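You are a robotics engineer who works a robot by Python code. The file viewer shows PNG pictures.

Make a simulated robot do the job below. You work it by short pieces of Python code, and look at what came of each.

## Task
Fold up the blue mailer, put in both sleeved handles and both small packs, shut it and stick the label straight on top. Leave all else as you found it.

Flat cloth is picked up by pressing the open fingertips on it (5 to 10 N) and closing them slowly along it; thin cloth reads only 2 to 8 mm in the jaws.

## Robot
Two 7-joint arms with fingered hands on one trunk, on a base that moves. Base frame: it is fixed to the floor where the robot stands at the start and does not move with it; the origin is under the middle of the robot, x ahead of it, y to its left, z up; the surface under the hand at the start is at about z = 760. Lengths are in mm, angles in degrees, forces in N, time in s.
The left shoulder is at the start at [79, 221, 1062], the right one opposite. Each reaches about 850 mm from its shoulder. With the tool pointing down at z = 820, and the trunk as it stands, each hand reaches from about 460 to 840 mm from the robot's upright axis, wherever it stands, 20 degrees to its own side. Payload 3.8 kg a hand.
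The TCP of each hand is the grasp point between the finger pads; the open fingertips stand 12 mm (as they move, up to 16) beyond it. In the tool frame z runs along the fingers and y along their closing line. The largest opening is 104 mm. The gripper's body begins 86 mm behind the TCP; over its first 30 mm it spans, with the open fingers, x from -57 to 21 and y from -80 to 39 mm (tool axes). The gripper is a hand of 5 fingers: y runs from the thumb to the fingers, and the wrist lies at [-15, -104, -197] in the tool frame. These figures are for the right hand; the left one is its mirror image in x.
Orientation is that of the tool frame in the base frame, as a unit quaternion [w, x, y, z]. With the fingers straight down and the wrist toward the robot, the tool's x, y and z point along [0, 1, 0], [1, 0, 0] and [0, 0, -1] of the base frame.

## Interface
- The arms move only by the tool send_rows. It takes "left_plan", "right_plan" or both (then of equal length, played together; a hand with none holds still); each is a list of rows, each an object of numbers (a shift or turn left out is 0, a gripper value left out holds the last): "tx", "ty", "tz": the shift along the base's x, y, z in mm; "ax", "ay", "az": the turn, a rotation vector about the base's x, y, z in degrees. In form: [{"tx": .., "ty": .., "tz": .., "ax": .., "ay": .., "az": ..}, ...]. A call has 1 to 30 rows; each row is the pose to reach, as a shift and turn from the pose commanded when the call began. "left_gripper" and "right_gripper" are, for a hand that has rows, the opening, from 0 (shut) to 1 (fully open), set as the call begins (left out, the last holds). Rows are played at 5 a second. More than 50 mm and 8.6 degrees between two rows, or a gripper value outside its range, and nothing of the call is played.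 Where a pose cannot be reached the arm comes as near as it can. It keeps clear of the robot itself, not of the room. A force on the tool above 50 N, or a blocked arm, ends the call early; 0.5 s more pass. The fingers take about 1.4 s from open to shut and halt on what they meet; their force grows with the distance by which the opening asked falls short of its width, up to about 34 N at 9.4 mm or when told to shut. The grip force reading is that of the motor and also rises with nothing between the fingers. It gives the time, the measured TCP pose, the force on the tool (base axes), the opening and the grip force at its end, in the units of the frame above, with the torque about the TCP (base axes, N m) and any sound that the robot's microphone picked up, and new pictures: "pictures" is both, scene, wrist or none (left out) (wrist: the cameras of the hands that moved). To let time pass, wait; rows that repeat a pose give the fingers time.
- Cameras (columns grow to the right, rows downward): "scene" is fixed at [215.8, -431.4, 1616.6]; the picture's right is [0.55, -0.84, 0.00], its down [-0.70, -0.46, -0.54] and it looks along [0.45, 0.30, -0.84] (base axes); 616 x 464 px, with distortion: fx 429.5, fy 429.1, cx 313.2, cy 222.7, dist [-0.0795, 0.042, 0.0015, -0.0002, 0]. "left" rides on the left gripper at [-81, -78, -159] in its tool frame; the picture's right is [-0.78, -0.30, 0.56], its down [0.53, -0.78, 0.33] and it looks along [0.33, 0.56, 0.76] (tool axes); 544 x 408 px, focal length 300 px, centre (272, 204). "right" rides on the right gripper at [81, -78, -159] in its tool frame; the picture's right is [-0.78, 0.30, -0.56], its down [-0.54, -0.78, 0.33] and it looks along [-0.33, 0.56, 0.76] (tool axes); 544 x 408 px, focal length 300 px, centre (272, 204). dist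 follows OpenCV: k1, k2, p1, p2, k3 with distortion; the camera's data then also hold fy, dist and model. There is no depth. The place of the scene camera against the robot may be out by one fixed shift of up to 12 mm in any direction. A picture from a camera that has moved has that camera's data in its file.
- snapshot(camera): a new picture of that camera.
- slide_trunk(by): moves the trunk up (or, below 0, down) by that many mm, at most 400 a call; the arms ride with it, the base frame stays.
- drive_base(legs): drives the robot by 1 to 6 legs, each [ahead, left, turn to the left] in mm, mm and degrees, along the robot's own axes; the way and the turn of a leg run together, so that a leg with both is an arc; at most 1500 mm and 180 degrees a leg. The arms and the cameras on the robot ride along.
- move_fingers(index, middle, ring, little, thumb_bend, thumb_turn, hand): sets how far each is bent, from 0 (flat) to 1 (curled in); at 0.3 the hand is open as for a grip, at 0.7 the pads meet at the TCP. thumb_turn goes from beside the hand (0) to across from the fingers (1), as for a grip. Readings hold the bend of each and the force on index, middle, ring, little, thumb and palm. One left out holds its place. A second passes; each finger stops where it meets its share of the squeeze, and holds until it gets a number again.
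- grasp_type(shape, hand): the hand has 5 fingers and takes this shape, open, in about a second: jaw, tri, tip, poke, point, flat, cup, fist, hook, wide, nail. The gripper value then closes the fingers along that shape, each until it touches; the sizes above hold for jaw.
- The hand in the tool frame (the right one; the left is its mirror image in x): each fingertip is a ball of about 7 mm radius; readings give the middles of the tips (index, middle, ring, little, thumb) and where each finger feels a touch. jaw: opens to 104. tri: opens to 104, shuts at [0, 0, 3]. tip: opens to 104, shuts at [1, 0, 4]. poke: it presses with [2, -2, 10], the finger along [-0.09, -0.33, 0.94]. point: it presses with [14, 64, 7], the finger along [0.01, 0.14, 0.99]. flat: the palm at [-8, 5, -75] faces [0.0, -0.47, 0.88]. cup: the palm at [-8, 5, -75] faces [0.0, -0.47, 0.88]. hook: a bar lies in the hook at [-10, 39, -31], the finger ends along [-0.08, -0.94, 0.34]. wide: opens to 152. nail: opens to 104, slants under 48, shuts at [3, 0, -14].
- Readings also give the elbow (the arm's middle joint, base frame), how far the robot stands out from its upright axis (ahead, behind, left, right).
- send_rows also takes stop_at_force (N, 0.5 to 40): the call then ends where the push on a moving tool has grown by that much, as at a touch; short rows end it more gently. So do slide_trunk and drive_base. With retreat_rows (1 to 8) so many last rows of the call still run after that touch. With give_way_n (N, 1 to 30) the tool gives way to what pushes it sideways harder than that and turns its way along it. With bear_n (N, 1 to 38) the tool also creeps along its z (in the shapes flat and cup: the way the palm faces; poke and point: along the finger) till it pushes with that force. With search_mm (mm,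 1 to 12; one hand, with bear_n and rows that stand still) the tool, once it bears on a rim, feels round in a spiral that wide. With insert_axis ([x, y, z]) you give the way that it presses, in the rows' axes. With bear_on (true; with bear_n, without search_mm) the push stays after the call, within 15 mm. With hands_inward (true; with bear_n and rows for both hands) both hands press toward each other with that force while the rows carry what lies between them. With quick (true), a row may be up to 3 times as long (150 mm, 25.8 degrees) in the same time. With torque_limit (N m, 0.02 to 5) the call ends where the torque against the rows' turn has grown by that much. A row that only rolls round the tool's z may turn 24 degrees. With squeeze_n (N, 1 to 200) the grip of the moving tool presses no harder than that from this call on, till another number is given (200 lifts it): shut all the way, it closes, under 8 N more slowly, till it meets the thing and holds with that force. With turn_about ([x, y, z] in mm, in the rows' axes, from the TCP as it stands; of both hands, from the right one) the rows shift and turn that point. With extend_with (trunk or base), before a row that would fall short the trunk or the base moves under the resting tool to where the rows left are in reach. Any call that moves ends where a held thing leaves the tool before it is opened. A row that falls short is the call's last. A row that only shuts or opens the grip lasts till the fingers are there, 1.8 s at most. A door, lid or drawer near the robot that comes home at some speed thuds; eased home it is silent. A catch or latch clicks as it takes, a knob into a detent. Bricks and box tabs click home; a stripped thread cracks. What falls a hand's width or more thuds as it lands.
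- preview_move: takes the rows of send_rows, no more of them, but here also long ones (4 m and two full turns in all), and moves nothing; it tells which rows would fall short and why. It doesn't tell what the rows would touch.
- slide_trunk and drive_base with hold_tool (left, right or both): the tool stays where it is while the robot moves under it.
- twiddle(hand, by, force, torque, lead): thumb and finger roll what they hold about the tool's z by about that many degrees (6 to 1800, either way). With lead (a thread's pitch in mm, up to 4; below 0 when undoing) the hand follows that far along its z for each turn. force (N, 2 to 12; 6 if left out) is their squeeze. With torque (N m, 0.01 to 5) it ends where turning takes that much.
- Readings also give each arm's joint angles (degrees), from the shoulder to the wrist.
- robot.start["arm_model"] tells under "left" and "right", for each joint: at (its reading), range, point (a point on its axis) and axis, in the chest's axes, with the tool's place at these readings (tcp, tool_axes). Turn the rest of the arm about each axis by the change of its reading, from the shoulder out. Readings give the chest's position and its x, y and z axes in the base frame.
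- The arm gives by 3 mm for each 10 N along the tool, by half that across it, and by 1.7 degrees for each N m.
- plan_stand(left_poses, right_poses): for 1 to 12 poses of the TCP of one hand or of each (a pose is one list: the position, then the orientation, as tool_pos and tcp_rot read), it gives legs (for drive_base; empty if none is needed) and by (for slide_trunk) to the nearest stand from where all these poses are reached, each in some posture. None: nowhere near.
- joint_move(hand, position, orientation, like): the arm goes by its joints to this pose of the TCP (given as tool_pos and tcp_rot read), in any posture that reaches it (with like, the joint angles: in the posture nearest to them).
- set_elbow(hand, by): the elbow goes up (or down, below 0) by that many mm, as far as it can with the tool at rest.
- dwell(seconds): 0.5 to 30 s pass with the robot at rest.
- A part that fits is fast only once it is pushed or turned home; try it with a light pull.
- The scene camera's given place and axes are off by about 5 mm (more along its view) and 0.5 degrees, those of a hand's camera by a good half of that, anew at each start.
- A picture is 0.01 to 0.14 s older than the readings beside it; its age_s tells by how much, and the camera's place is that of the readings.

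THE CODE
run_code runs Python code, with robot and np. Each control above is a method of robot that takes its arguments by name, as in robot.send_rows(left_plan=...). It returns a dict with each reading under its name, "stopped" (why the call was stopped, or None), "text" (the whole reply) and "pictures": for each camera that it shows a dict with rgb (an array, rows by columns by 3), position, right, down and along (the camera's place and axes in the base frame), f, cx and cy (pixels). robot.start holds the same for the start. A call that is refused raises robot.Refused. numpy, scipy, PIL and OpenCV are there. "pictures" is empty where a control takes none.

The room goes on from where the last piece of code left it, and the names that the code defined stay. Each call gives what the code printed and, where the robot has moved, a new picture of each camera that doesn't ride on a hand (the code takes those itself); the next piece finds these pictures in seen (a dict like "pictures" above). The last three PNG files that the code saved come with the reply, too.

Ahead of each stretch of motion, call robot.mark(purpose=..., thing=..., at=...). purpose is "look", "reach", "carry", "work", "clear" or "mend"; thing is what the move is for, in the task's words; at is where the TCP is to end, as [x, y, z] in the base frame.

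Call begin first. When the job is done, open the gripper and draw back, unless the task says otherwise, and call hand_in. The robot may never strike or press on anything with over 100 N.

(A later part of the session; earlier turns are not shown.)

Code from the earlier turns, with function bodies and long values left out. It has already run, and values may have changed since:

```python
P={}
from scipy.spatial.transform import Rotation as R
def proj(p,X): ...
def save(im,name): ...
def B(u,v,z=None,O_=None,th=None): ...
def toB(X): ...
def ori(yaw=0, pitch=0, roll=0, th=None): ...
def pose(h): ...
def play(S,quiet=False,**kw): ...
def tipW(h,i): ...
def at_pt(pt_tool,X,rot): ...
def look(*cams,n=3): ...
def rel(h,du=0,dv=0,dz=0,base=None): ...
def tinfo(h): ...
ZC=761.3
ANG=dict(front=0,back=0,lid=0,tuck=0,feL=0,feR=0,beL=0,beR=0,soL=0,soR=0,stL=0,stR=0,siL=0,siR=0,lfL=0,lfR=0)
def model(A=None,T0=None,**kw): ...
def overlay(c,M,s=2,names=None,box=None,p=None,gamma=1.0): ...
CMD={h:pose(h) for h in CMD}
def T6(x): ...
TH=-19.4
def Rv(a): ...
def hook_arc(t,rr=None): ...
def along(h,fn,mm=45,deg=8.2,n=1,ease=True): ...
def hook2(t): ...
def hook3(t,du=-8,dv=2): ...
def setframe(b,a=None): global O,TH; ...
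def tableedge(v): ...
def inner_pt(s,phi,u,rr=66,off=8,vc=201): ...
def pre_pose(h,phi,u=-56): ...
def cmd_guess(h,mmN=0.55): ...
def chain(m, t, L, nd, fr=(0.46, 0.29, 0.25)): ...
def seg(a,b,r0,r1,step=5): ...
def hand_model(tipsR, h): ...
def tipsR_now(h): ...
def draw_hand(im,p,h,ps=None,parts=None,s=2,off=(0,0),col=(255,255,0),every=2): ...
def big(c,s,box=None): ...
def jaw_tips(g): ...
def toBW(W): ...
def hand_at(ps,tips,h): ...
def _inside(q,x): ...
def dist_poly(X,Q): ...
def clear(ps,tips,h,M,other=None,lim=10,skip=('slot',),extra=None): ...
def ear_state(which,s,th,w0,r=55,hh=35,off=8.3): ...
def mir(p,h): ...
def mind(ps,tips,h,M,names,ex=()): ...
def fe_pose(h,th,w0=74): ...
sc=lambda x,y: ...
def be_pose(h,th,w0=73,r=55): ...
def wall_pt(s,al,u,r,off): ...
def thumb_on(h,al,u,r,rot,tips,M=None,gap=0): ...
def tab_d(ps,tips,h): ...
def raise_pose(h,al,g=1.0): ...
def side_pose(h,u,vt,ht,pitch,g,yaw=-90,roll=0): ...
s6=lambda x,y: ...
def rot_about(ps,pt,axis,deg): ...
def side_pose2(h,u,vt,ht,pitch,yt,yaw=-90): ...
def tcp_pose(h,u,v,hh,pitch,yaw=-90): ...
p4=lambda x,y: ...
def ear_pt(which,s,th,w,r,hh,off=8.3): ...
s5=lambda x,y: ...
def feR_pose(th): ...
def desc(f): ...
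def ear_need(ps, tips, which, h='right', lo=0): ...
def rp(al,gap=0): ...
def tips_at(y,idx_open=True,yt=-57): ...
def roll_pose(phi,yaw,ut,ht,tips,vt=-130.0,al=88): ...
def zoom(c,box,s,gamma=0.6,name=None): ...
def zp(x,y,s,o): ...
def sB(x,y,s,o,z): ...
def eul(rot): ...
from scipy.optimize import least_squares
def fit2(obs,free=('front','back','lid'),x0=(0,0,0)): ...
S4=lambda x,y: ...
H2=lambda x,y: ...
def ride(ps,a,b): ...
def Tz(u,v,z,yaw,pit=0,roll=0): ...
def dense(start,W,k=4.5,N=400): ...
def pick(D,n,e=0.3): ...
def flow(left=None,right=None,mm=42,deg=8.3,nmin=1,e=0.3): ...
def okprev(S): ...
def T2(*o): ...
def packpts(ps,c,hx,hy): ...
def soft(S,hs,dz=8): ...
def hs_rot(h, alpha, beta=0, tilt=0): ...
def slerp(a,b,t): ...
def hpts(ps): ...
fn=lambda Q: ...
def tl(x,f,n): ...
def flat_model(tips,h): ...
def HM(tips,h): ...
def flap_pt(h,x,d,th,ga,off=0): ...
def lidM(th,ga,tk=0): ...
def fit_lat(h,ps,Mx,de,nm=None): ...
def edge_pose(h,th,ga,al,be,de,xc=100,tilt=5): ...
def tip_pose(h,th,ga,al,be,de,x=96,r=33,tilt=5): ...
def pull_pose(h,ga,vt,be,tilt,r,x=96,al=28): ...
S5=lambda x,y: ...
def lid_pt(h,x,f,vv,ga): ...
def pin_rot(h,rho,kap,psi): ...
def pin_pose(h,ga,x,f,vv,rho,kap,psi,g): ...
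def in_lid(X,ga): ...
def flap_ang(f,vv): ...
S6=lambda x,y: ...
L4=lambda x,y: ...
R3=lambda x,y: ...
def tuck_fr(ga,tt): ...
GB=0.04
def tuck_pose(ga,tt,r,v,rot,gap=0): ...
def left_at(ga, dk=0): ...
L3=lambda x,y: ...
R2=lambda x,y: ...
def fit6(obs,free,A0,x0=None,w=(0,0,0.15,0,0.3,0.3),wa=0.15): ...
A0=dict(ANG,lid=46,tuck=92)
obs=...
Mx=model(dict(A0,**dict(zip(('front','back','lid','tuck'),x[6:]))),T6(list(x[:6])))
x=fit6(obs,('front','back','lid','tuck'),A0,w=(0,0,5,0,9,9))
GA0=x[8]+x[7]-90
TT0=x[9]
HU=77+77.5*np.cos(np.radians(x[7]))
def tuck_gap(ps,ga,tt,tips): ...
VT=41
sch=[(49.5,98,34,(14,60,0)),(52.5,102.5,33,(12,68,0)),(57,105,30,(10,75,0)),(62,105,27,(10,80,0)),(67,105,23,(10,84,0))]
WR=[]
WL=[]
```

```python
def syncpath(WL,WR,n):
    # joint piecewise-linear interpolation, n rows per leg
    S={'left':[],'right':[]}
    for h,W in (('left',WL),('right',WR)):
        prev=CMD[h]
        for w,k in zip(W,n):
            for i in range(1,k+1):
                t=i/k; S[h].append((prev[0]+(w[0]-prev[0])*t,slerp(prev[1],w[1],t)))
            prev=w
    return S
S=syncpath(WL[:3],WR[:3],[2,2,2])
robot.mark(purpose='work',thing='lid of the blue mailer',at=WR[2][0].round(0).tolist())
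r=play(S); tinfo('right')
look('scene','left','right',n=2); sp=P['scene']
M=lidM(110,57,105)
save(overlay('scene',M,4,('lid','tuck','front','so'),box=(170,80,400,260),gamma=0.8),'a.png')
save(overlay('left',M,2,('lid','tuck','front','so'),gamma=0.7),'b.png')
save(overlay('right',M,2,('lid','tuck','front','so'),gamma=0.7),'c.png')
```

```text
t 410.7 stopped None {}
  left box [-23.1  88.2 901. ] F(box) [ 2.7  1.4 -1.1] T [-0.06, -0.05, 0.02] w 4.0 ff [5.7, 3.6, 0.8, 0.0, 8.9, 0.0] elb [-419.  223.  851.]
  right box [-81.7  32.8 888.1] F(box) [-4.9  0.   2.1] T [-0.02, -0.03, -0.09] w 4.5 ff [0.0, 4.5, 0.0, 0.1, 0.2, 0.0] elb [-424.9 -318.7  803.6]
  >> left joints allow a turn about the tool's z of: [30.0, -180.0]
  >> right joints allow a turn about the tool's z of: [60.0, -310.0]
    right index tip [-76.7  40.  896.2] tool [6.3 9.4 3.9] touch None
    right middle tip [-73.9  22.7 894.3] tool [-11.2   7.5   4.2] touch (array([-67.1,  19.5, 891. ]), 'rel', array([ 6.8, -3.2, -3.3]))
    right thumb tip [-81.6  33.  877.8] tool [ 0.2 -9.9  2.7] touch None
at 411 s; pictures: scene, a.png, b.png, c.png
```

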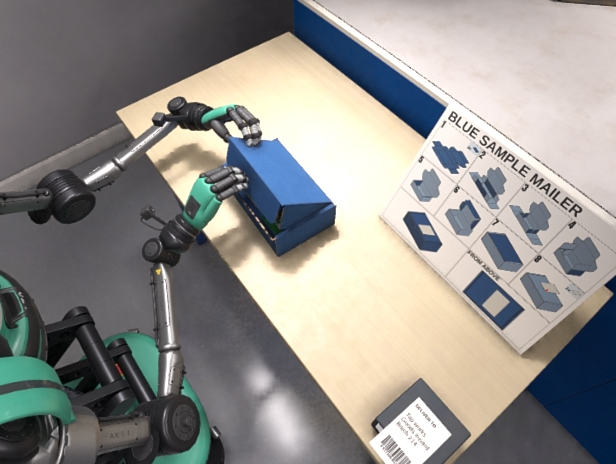

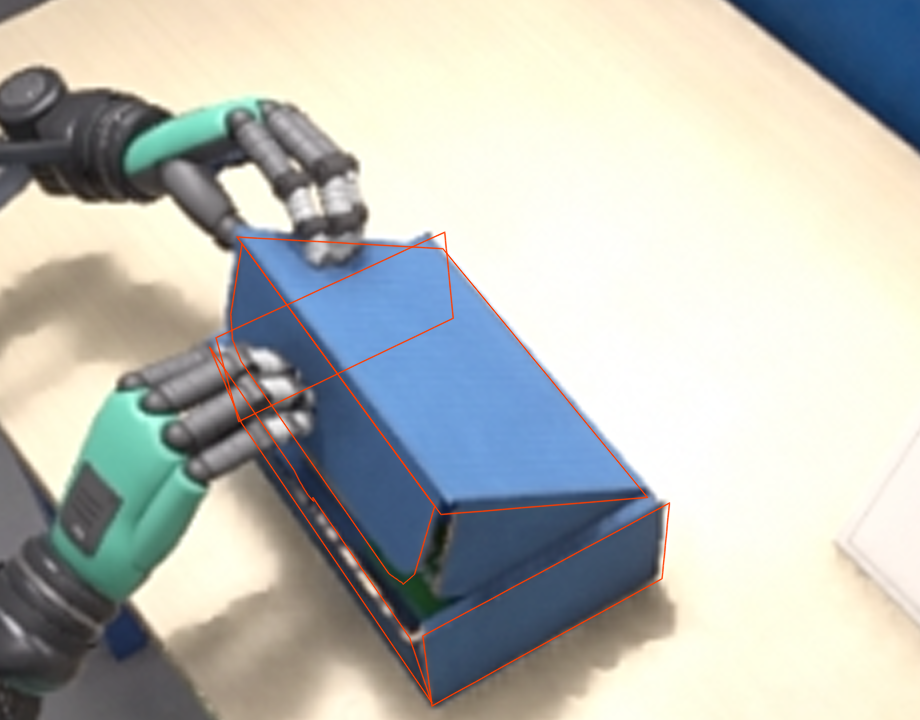

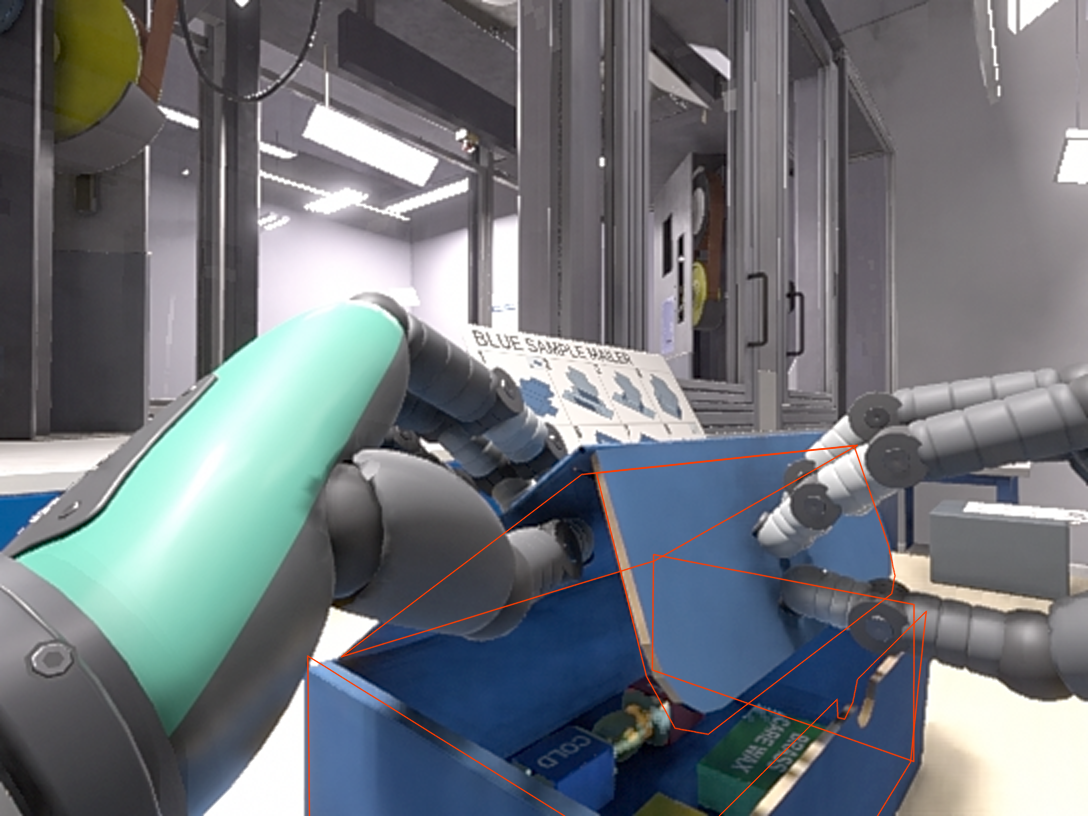

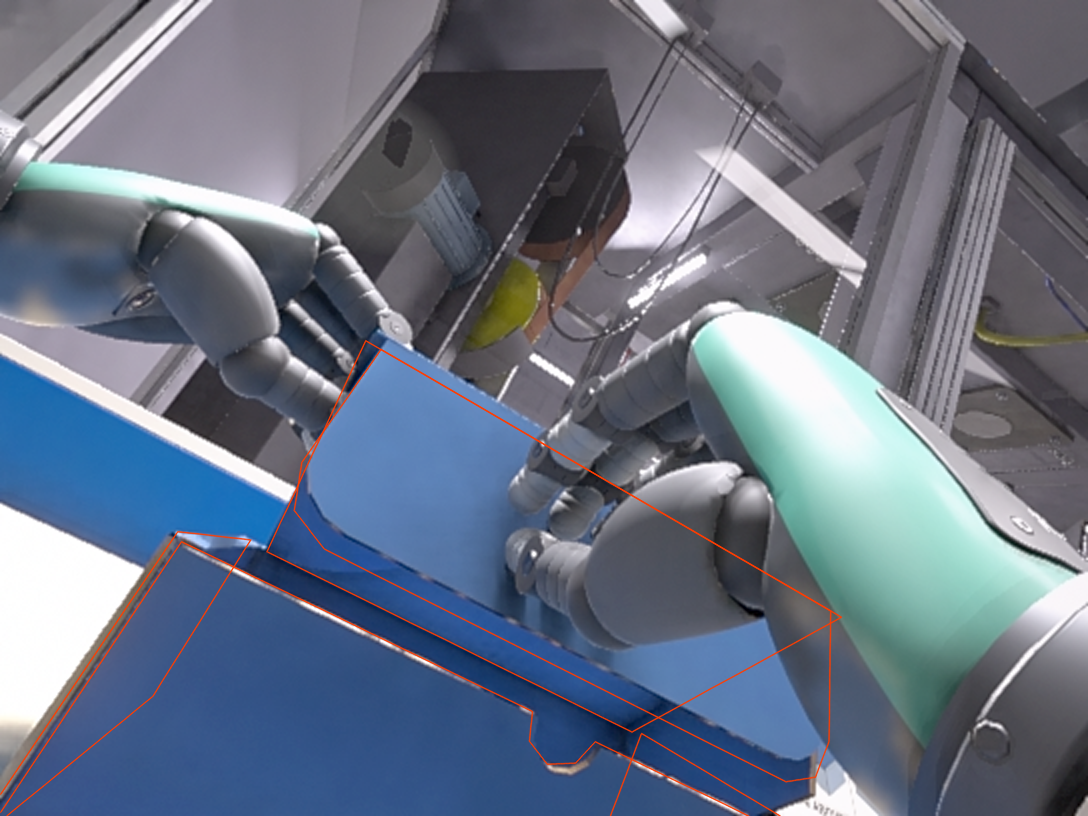

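```python
S4b=lambda x,y: zp(x,y,4,(170,80))
A0=dict(ANG,lid=50,tuck=104)
obs=[('scene','front',1,S4b(416,636)),('scene','base',0,S4b(430,703)),('scene','back',2,S4b(430,235)),('scene','back',1,S4b(663,503)),('scene','base',1,S4b(658,572)),
     ('scene','lid',1,S4b(450,503)),('scene','lid',2,S4b(243,227)),('left','lid',2,H2(585,447)),('right','lid',2,H2(378,332)),
     ('right','front',7,H2(183,541)),('right','front',6,H2(535,712)),('right','front',2,H2(595,743)),('left','front',6,H2(838,728)),
     ('left','tuck',4,H2(703,710)),('right','tuck',4,H2(330,528)),('right','tuck',3,H2(790,762))]
x=fit6(obs,('front','back','lid','tuck'),A0,w=(0,0,5,0,9,9))
Mx=model(dict(A0,**dict(zip(('front','back','lid','tuck'),x[6:]))),T6(list(x[:6])))
print(Mx['tuck'][[0,3,4,7]].round(0)); print(Mx['front'][[1,7]].round(1),Mx['back'][[1,2]].round(1))
pl,pr=P['left'],P['right']
print('tuck4',T2((pl,H2(703,710)),(pr,H2(330,528))),'notchL',T2((pl,H2(838,728)),(pr,H2(535,712))),'lidL',T2((pl,H2(585,447)),(pr,H2(378,332)),(sp,S4b(243,227))))
save(overlay('left',Mx,2,('lid','tuck','front','so'),gamma=0.7),'b.png')
save(overlay('right',Mx,2,('lid','tuck','front','so'),gamma=0.7),'c.png')
```

```text
fit [  1.3   0.7  -0.2   0.4  -0.2   0.2  82.5  97.4  46.7 107.5] res [[-2.2, 0.9], [1.4, -0.1], [0.2, 1.7], [-3.2, 0.8], [0.8, 0.9], [-1.6, 0.7], [-1.8, 0.3], [-3.0, 1.6], [-2.0, -2.3], [-2.8, 0.6], [-1.0, 1.6], [0.5, 1.4], [2.3, -12.6], [1.1, -0.4], [2.5, 0.8], [-2.0, 0.4]]
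[[ -53. -105.  925.]
 [ -75.  -86.  858.]
 [ -76.   86.  858.]
 [ -54.  105.  926.]]
[[ -85.2 -118.1  837.2]
 [ -86.9  117.9  838.1]] [[  68.9 -117.1  837.7]
 [  67.2  118.9  838.6]]
tuck4 (array([-76.2,  87.2, 858.4]), np.float64(0.3)) notchL (array([-86.6,  13.2, 834.8]), np.float64(4.5)) lidL (array([-51.8, 108.2, 926.5]), np.float64(1.6))
at 411 s; pictures: b.png, c.png
```

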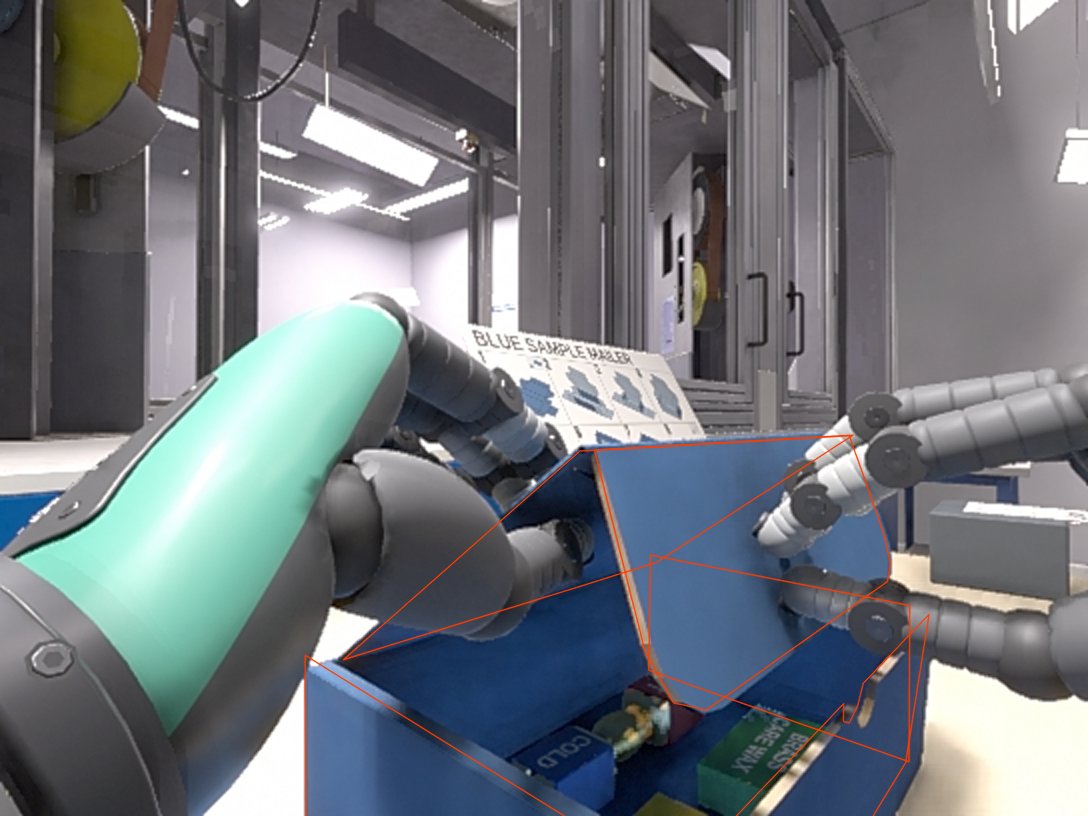

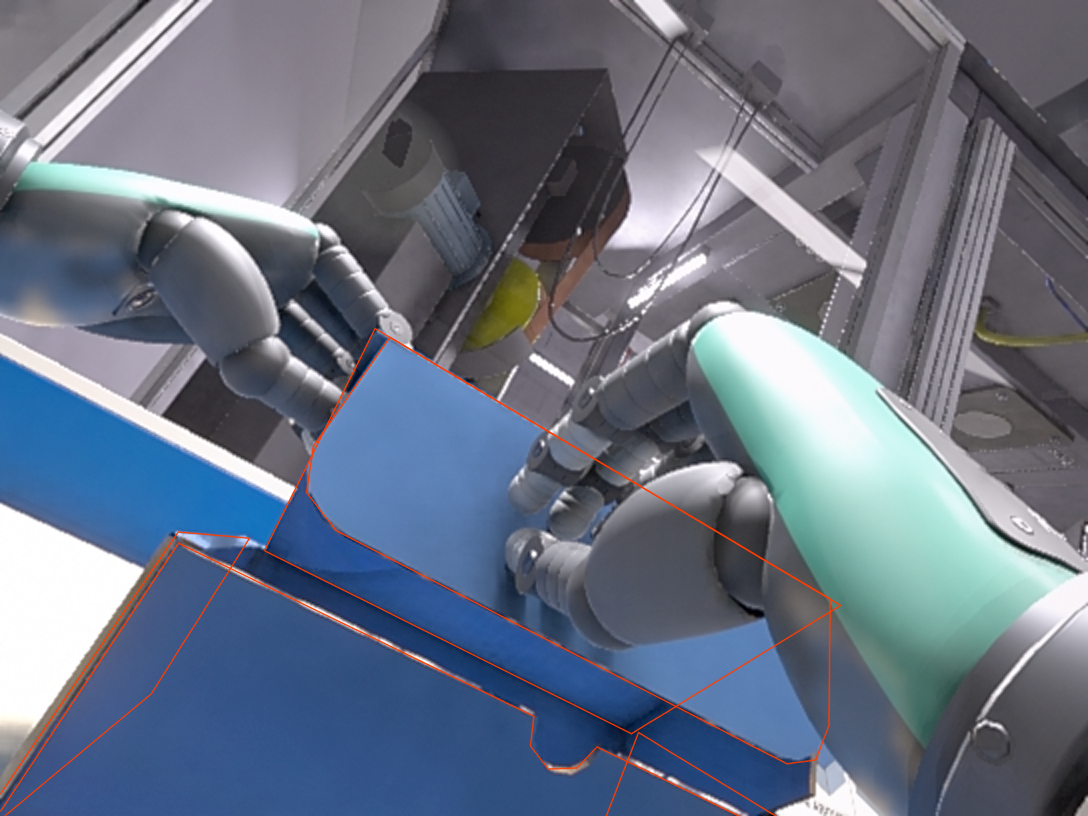

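```python
HU,HH=68.2,76.9; GA1=54.1; TT1=107.5
ANG.update(front=83,back=96.7)
def carry(ps,dg):
    ax=R.from_euler('z',TH,degrees=True).apply([0,-1,0]); Rr=R.from_rotvec(ax*np.radians(dg)); H0=B(HU,0,ZC+HH)
    return (H0+Rr.apply(ps[0]-H0),Rr*ps[1])
L1,R1=CMD['left'],CMD['right']
def lidtop_pose(ga,x_,v,rot,gap=0,tips=None):
    tips=jaw_tips(GB) if tips is None else tips
    g=np.radians(ga); d=np.array([-np.sin(g),0,np.cos(g)]); n=np.array([np.cos(g),0,np.sin(g)]); H0=np.array([HU,0,ZC+HH])
    X=H0+x_*d+7.8*n+[0,v,0]; ps=at_pt(tips[4],X,rot)
    Hd=hand_at(ps,tips,'right'); A=np.vstack(list(Hd.values())); nm=np.concatenate([[k]*len(Q) for k,Q in Hd.items()])
    Q=np.array([H0+[0,-111,0],H0+149.5*d+[0,-111,0],H0+149.5*d+[0,111,0],H0+[0,111,0]])
    for it in range(6):
        A=np.vstack(list(hand_at(at_pt(tips[4],X,rot),tips,'right').values()))
        xx=(A[:,:3]-H0)@d; hh=(A[:,:3]-H0)@n; dd=np.where(xx>149.5,np.hypot(xx-149.5,hh),hh)-A[:,3]-0.8; i=dd.argmin(); X=X-dd[i]*n
    return at_pt(tips[4],X+gap*n,rot),(str(nm[i]),round(xx[i]))
WL=[carry(L1,6.5),carry(L1,13),carry(L1,14),carry(L1,14),carry(L1,14)]
a=carry(R1,6.5); b=carry(R1,13)
Ra=(a[0]+[0,0,3],ori(10,79,0)); Rb=(b[0]+[0,0,8],ori(10,82,0))
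Rc=(rel('right',-5,-2,30,Rb)[0],ori(11,74,0))
Re,inf=lidtop_pose(68,137,5,ori(14,40,0),gap=3); print(inf,toB(Re[0]))
Rd=(B(-82,22,918),ori(12,58,0))
for ga,l,r_ in zip((60.6,67,68,68,68),WL,(Ra,Rb,Rc,Rd,Re)):
    M=lidM(110,ga,TT1 if ga<67.5 else 100); Ml={k:v for k,v in M.items() if k not in('lid','lfL')}
    print(ga,'R',toB(r_[0]),clear(r_,jaw_tips(GB),'right',M,hand_at(l,jaw_tips(0.06),'left'),lim=14),'| L',clear(l,jaw_tips(0.06),'left',Ml,lim=16))
```

```text
('thumb', 147) [-48.7   6.4 909.4]
60.6 R [-81.2  34.  872.7] front:thumb 12 lid:middle 13 tuck:middle -3 | L tuck:thumb 12
67 R [-83.8  34.  860.6] front:thumb 1 lid:middle 9 tuck:middle -4 | L tuck:thumb 12 feL:thumb 13 soL:thumb 10 stL:thumb 10 siL:thumb 11
68 R [-88.8  32.  890.6] lid:middle 2 tuck:middle 2 | L tuck:thumb 15 feL:thumb 11 soL:thumb 8 stL:thumb 8 siL:thumb 9
68 R [-82.  22. 918.] lid:thumb 11 tuck:thumb 11 | L tuck:thumb 15 feL:thumb 11 soL:thumb 8 stL:thumb 8 siL:thumb 9
68 R [-48.7   6.4 909.4] lid:thumb 3 tuck:thumb 3 | L tuck:thumb 15 feL:thumb 11 soL:thumb 8 stL:thumb 8 siL:thumb 9
at 411 s; pictures: none, as the robot has not moved
```

```python
Ra=(a[0]+[0,0,3.5],ori(10,76,0)); Rb=(b[0]+[0,0,9],ori(10,76,0))
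print(clear(Rb,jaw_tips(GB),'right',lidM(110,67,TT1),lim=14))
S=syncpath(WL[:2],[Ra,Rb],[2,3])
if okprev(S):
    robot.mark(purpose='work',thing='lid of the blue mailer',at=Rb[0].round(0).tolist())
    r=play(S); tinfo('right')
look('scene','left','right',n=2); sp=P['scene']
M=lidM(110,67,107)
save(overlay('scene',M,4,('lid','tuck','front','so'),box=(170,80,400,260),gamma=0.8),'a.png')
save(overlay('left',M,2,('lid','tuck','front'),gamma=0.6),'b.png')
save(overlay('right',M,2,('lid','tuck','front'),gamma=0.6),'c.png')
```

```text
front:thumb 3 lid:middle 6 tuck:middle -4
5 rows: every row is in reach
t 412.2 stopped None {}
  left box [-34.5  88.4 881.4] F(box) [4.8 1.  2.9] T [-0.06, 0.0, 0.0] w 5.1 ff [8.3, 3.5, 1.2, 0.0, 8.4, 0.1] elb [-420.6  214.4  844.1]
  right box [-88.5  34.4 862.4] F(box) [-5.7 -0.8 -0.4] T [-0.04, 0.0, -0.07] w 4.6 ff [0.1, 4.9, 0.3, 0.1, 0.0, 0.0] elb [-433.4 -321.6  802. ]
  >> left joints allow a turn about the tool's z of: [30.0, -210.0]
  >> right joints allow a turn about the tool's z of: [60.0, -310.0]
    right index tip [-83.6  41.6 870.6] tool [6.3 9.4 3.9] touch None
    right middle tip [-82.1  24.5 869.2] tool [-10.9   7.7   2.9] touch (array([-75.9,  22. , 863.8]), 'rel', array([ 6.2, -2.5, -5.3]))
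    right thumb tip [-88.3  34.7 852.1] tool [ 0.2 -9.9  2.7] touch None
at 412 s; pictures: scene, a.png, b.png, c.png
```

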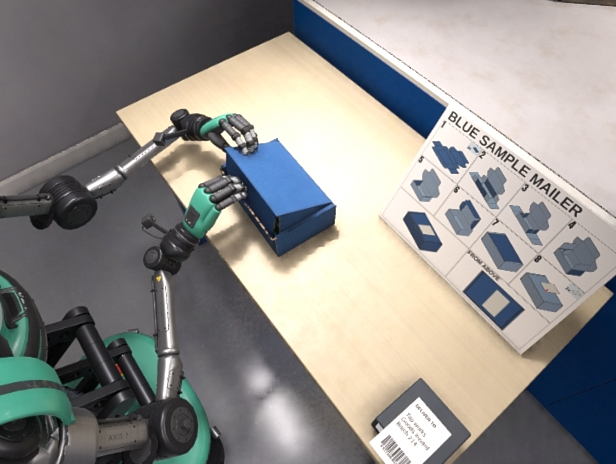

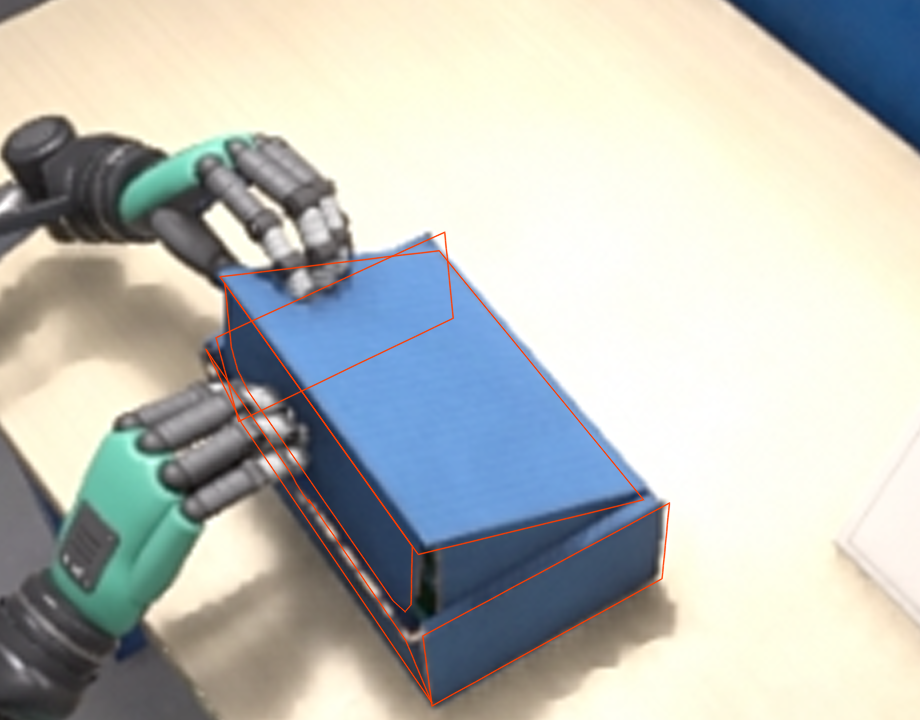

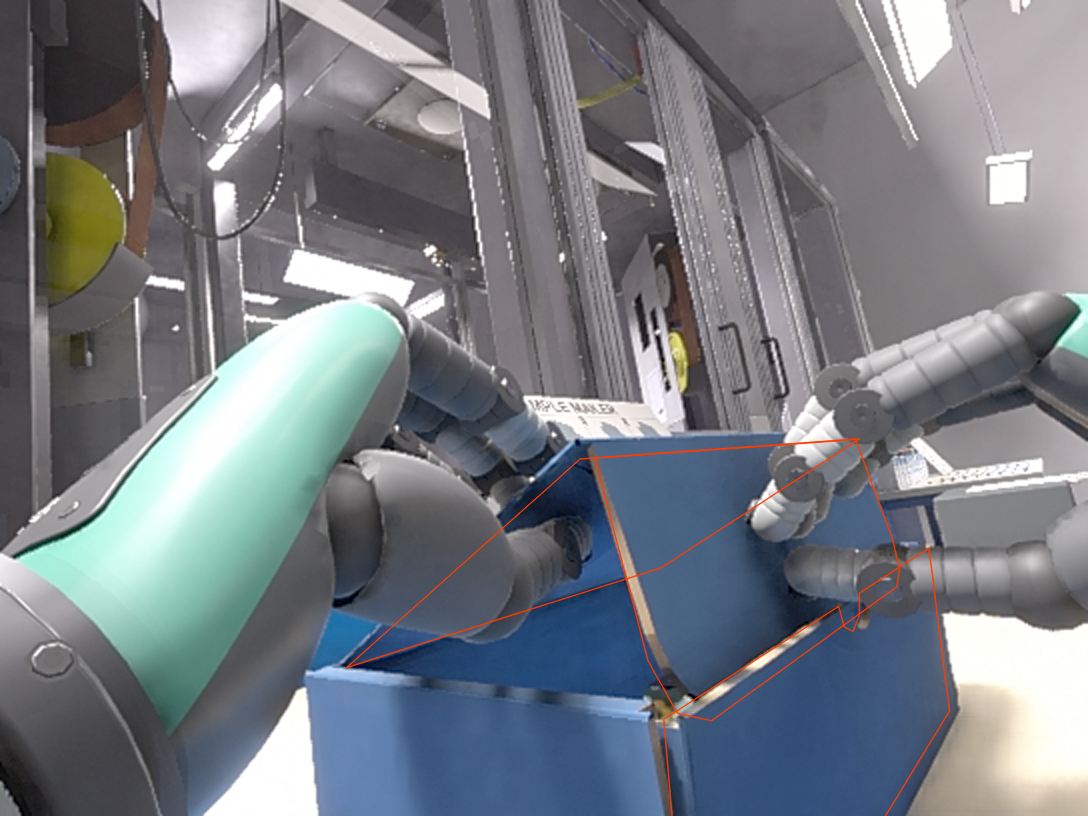

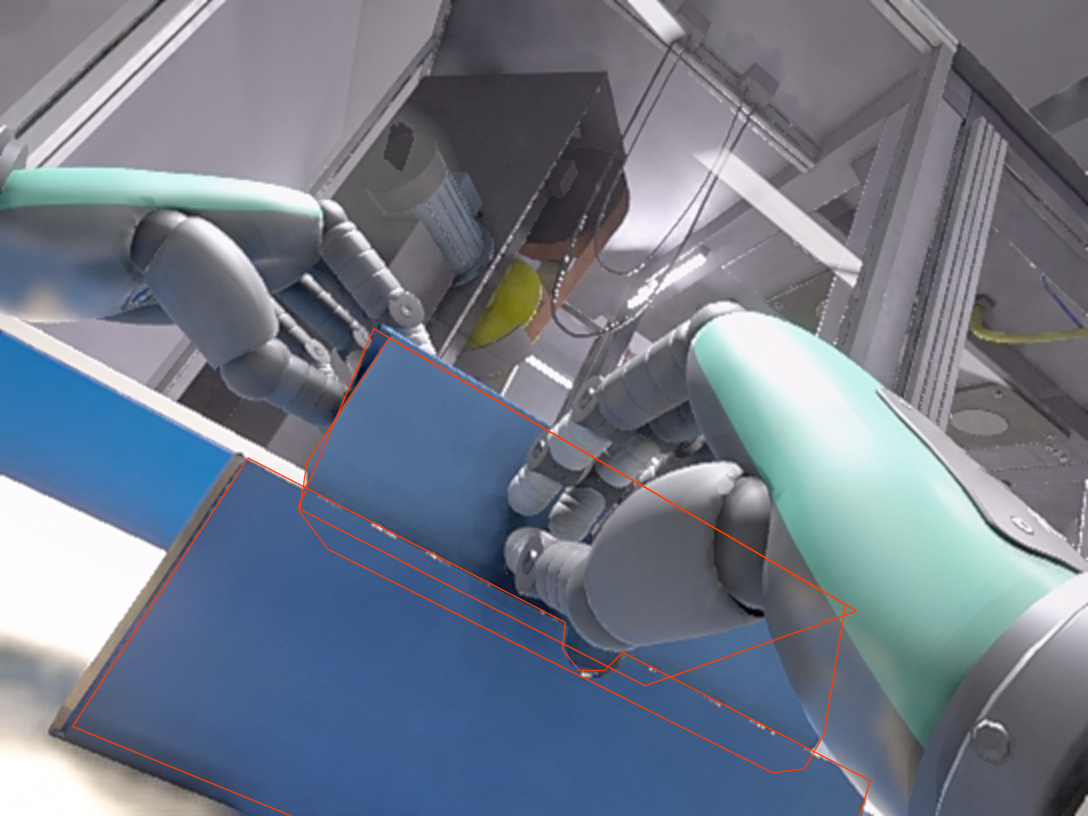

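```python
L2=CMD['left']; La,Lb=carry(L2,2),carry(L2,3.5)
Rc=(rel('right',-9,-1,7)[0],ori(10,73,0)); Rd=(B(-96,26,893),ori(11,63,0)); Rf=(B(-80,16,912),ori(12,52,0))
Re,inf=lidtop_pose(69.5,134,2,ori(14,36,0),gap=1); print(inf,toB(Re[0]))
Sr=flow(right=[Rc,Rd,Rf,Re],mm=22,deg=7,e=0.5)['right']; n=len(Sr)
Sl=[carry(L2,3.5*min(1,(i+1)/3)) for i in range(n)]
for l,r_ in zip(Sl,Sr):
    M=lidM(110,69.5,100); Ml={k:v for k,v in M.items() if k not in('lid','lfL')}
    print('R',toB(r_[0]),clear(r_,jaw_tips(GB),'right',M,hand_at(l,jaw_tips(0.06),'left'),lim=10),'| L',clear(l,jaw_tips(0.06),'left',lidM(110,69.5,100),lim=8,skip=('slot','lid','lfL')))
S=dict(left=Sl,right=Sr)
if okprev(S):
    robot.mark(purpose='reach',thing='lid top of the blue mailer',at=Re[0].round(0).tolist())
    r=play(S); tinfo('right')
look('scene','left','right',n=2); sp=P['scene']
M=lidM(110,69.5,100)
save(overlay('scene',M,4,('lid','tuck','front','so'),box=(170,80,400,260),gamma=0.8),'a.png')
save(overlay('left',M,2,('lid','tuck','front'),gamma=0.6),'b.png')
save(overlay('right',M,2,('lid','tuck','front'),gamma=0.6),'c.png')
```

```text
('thumb', 134) [-47.8   3.6 902.2]
R [-92.6  33.1 868.1] lid:middle 7 tuck:middle 1 | L soL:thumb 7 stL:thumb 7
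R [-95.8  30.2 879.9] lid:middle 7 tuck:middle 6 | L feL:thumb 8 soL:thumb 5 stL:thumb 5 siL:thumb 6
R [-95.9  25.8 893.6] lid:middle 9 tuck:middle 9 | L feL:thumb 5 soL:thumb 2 stL:thumb 2 siL:thumb 4
R [-88.1  20.2 907.3]  | L feL:thumb 5 soL:thumb 2 stL:thumb 2 siL:thumb 4
R [-76.5  14.3 912. ] lid:thumb 6 tuck:thumb 6 | L feL:thumb 5 soL:thumb 2 stL:thumb 2 siL:thumb 4
R [-65.1   9.4 910.7] lid:thumb 3 tuck:thumb 3 | L feL:thumb 5 soL:thumb 2 stL:thumb 2 siL:thumb 4
R [-55.1   5.8 906.9] lid:thumb 3 tuck:thumb 3 | L feL:thumb 5 soL:thumb 2 stL:thumb 2 siL:thumb 4
R [-47.8   3.6 902.2] lid:thumb 1 tuck:thumb 1 | L feL:thumb 5 soL:thumb 2 stL:thumb 2 siL:thumb 4
8 rows: every row is in reach
t 414.3 stopped None {}
  left box [-37.7  88.3 875.7] F(box) [0.3 1.7 3.5] T [-0.04, -0.01, 0.0] w 5.9 ff [7.6, 3.8, 1.4, 0.0, 9.5, 0.1] elb [-419.4  211.   847.1]
  right box [-48.    3.2 903. ] F(box) [-0.3 -0.3 -0.3] T [0.01, -0.01, 0.0] w 5.0 ff [0.0, 0.0, 0.0, 0.0, 0.3, 0.0] elb [-365.3 -322.8  846.8]
  >> left joints allow a turn about the tool's z of: [20.0, -210.0]
  >> right joints allow a turn about the tool's z of: [70.0, -240.0]
    right index tip [-39.9  11.7 905.4] tool [6.3 9.4 3.9] touch None
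    right thumb tip [-53.    1.8 896.8] tool [-0.2 -7.9  1.9] touch None
at 414 s; pictures: scene, a.png, b.png, c.png
```

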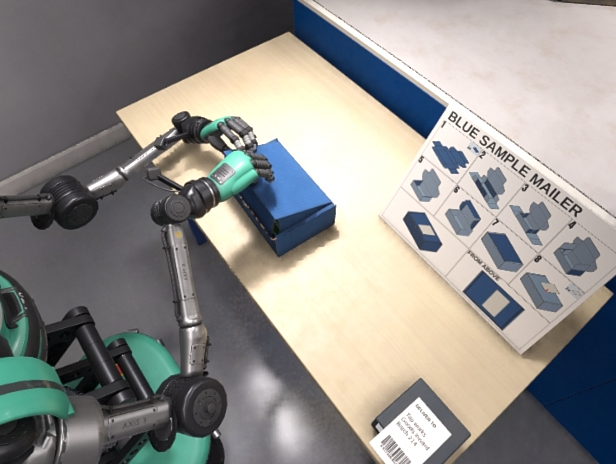

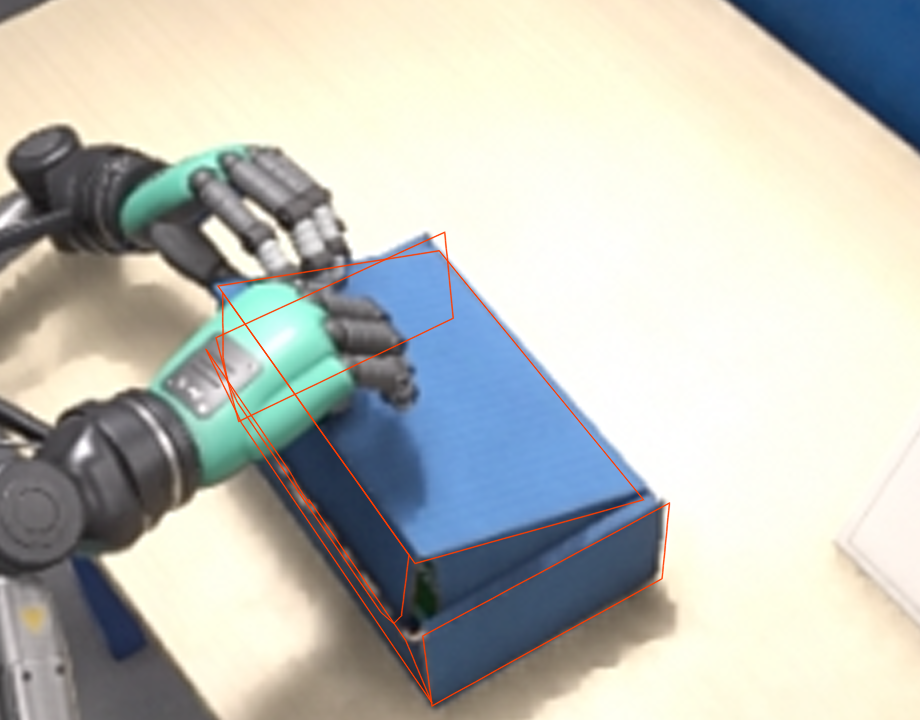

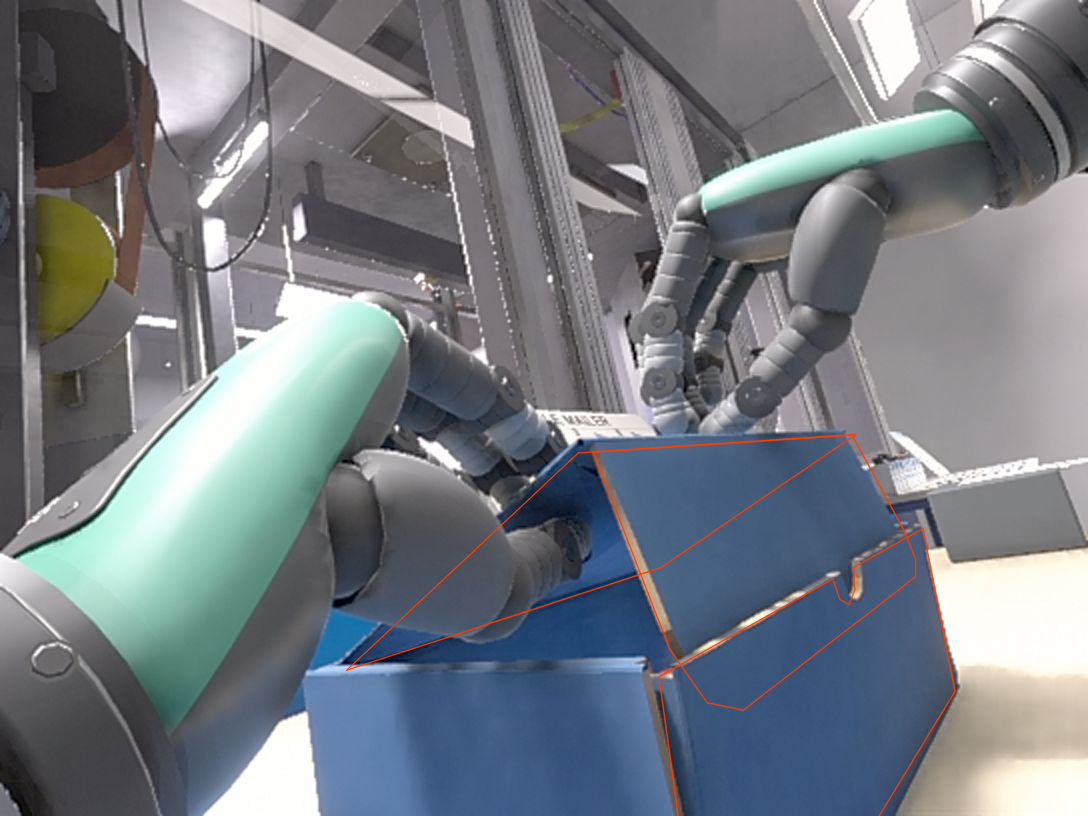

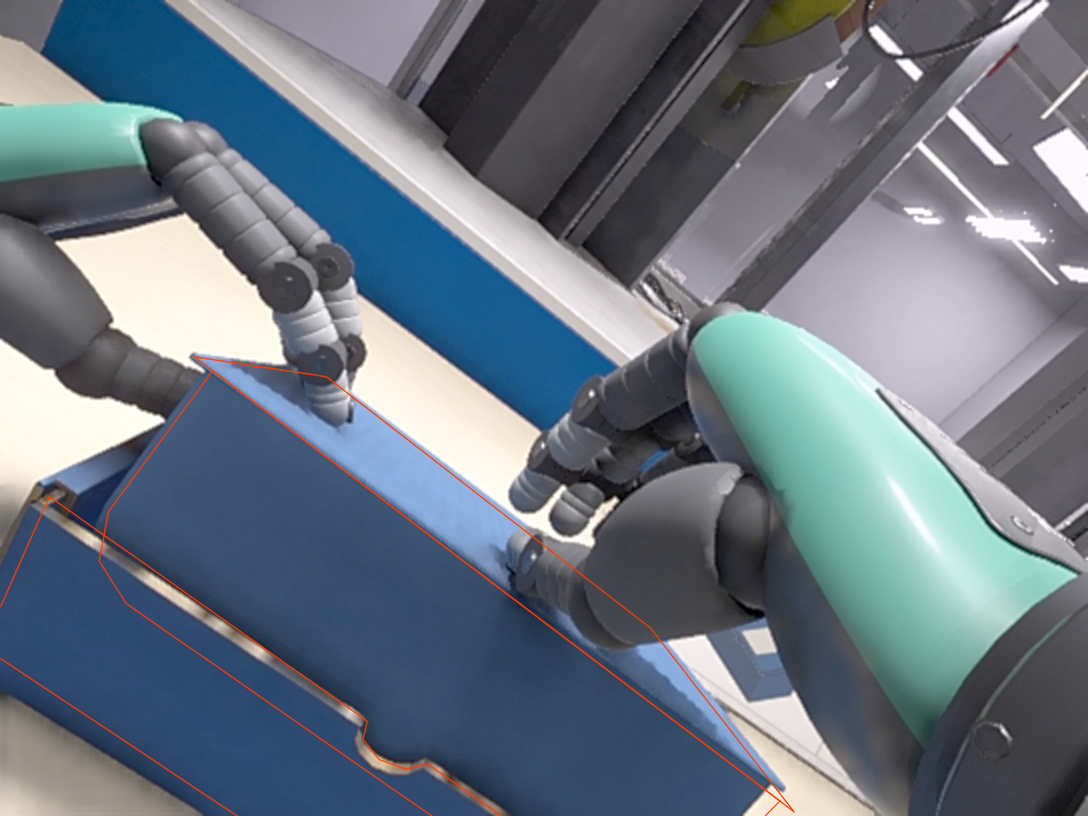

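```python
L3_=CMD['left']
Sl=[rel('left',0,3,0),rel('left',0,14,2),rel('left',0,32,5),rel('left',-1,55,10),rel('left',-3,78,17),rel('left',-5,92,22)]
M=lidM(110,69,100)
for l in Sl: print(toB(l[0]),clear(l,jaw_tips(0.17),'left',M,lim=12,skip=('slot','lfL')))
S=dict(left=Sl)
if okprev(S):
    robot.mark(purpose='clear',thing='lid of the blue mailer',at=Sl[-1][0].round(0).tolist())
    r=play(S,left_gripper=0.17,squeeze_n=200)
look('scene','left','right',n=2); sp=P['scene']
save(overlay('scene',M,4,('lid','tuck','front','so'),box=(170,80,400,260),gamma=0.8),'a.png')
save(overlay('left',M,2,('lid','tuck','front'),gamma=0.6),'b.png')
```

```text
[-37.   88.6 870.3] lid:index -1 feL:thumb 3 soL:thumb 1 stL:thumb 1 siL:thumb 2
[-37.   99.6 872.3] lid:index 1 feL:thumb 7 soL:thumb 4 stL:thumb 4 siL:thumb 6
[-37.  117.6 875.3] lid:index 3 soL:thumb 10 stL:thumb 10 siL:thumb 11
[-38.  140.6 880.3] 
[-40.  163.6 887.3] 
[-42.  177.6 892.3] 
6 rows: every row is in reach
t 415.9 stopped None {}
  left box [-42. 181. 892.] F(box) [-0.3  0.1  0.2] T [0.03, -0.02, 0.01] w 16.9 ff [0.1, 0.0, 0.1, 0.0, 0.1, 0.0] elb [-408.4  250.6  875.5]
  right box [-47.9   3.4 903.2] F(box) [0.4 0.1 1. ] T [0.03, 0.07, -0.01] w 4.4 ff [0.0, 0.0, 0.1, 0.1, 1.2, 0.0] elb [-365.3 -322.8  846.8]
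  >> left joints allow a turn about the tool's z of: [10.0, -200.0]
at 416 s; pictures: scene, a.png, b.png
```

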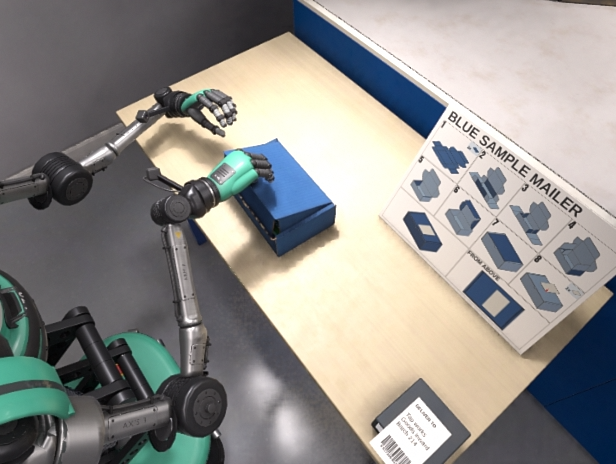

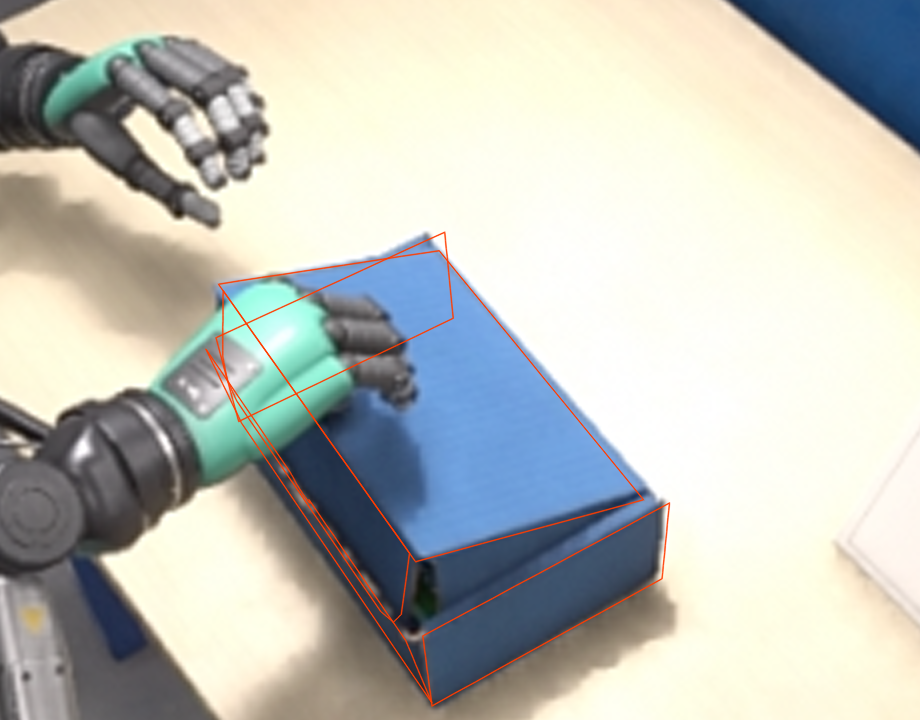

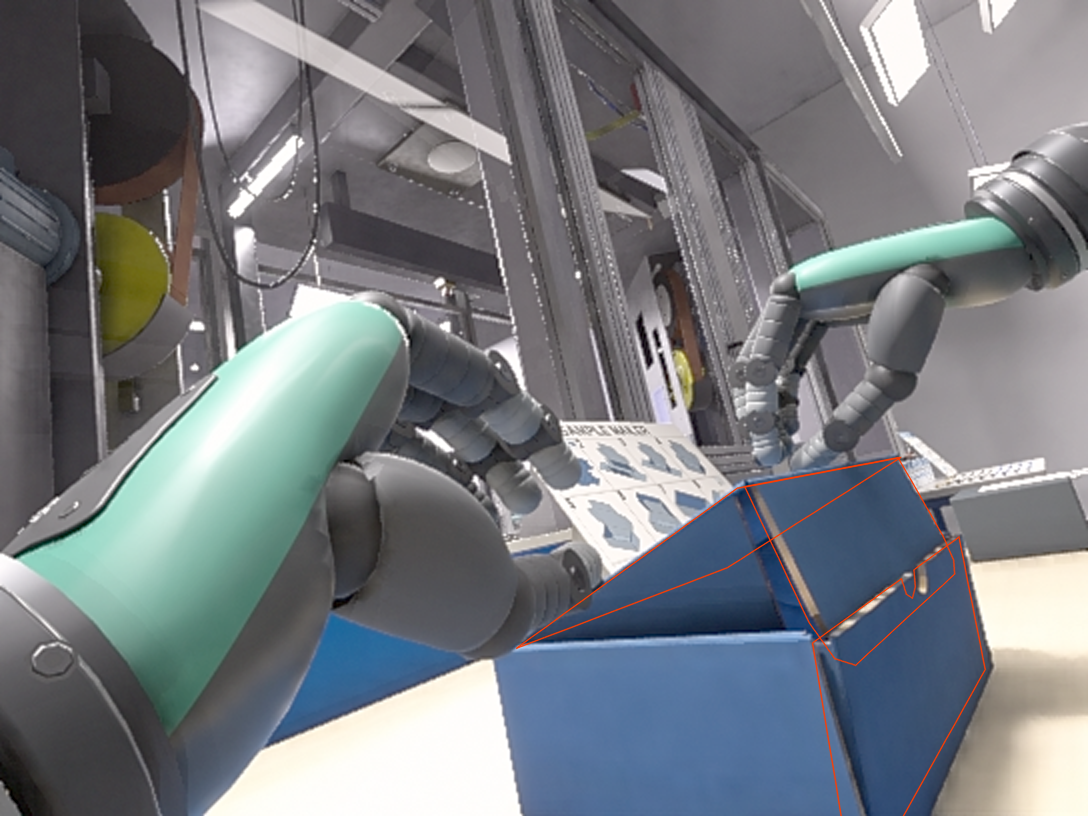

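```python
W=[lidtop_pose(ga,134,2,ori(14,p_,0),gap=0)[0] for ga,p_ in ((75,32),(81,27),(87,23),(91,22),(95,22))]
S=flow(right=W,mm=9,deg=4,e=0.3)
print([toB(p[0]).tolist() for p in S['right']])
if okprev(S):
    robot.mark(purpose='work',thing='lid of the blue mailer',at=W[3][0].round(0).tolist())
    r=play(S,stop_at_force=10); tinfo('right')
look('scene','left','right',n=2); sp=P['scene']
M=lidM(110,90,90)
zoom('scene',(190,100,360,270),6,0.8,'a.png')
zoom('left',(230,160,544,408),3,0.6,'b.png')
zoom('right',(0,0,544,408),2,0.6,'c.png')
```

```text
[[-49.63763365009936, 3.599875517047863, 897.2541849320564], [-51.47344728053957, 3.656267327278197, 891.7027297729657], [-53.10571215507476, 3.72403891586929, 885.6862778799062], [-54.51195462443698, 3.795201622117766, 879.5863262619721], [-55.70430076806543, 3.8635138325610825, 872.956838389801], [-56.658113675007286, 3.926165006879444, 866.2652237862005], [-57.47922130739395, 3.973719652471253, 858.1758349627336], [-57.95132280324693, 3.9928361805570027, 849.4938649799309], [-58.020983853806065, 3.992753652652688, 841.3100451371254]]
9 rows: every row is in reach
t 419.1 stopped stopped in row 9 (right hand): the force on the tool changed by as much as was asked; the commanded pose now lies on the row's line, as far along as the tool got {}
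  left box [-42.2 180.6 892.1] F(box) [-0.1 -0.8  0.8] T [-0.03, 0.0, -0.02] w 16.9 ff [0.0, 0.1, 0.1, 0.1, 0.0, 0.0] elb [-406.7  249.7  877.3]
  right box [-60.7   2.6 851.7] F(box) [ 0.5 -0.1  3.5] T [0.0, 0.04, 0.0] w 2.9 ff [0.0, 0.0, 0.0, 0.0, 3.4, 0.0] elb [-353.3 -317.5  854.8]
  >> right joints allow a turn about the tool's z of: [80.0, -210.0]
  >> stopped in row 9 (right hand): the force on the tool changed by as much as was asked; the commanded pose now lies on the row's line, as far along as the tool got
    right index tip [-52.3  11.1 851.6] tool [6.3 9.4 3.9] touch None
    right thumb tip [-68.4   1.  845.6] tool [ 0.4 -9.6  2.7] touch (array([-69.1,   3.5, 835.7]), 'rel', array([-0.7,  2.5, -9.9]))
at 419 s; pictures: scene, a.png, b.png, c.png
```

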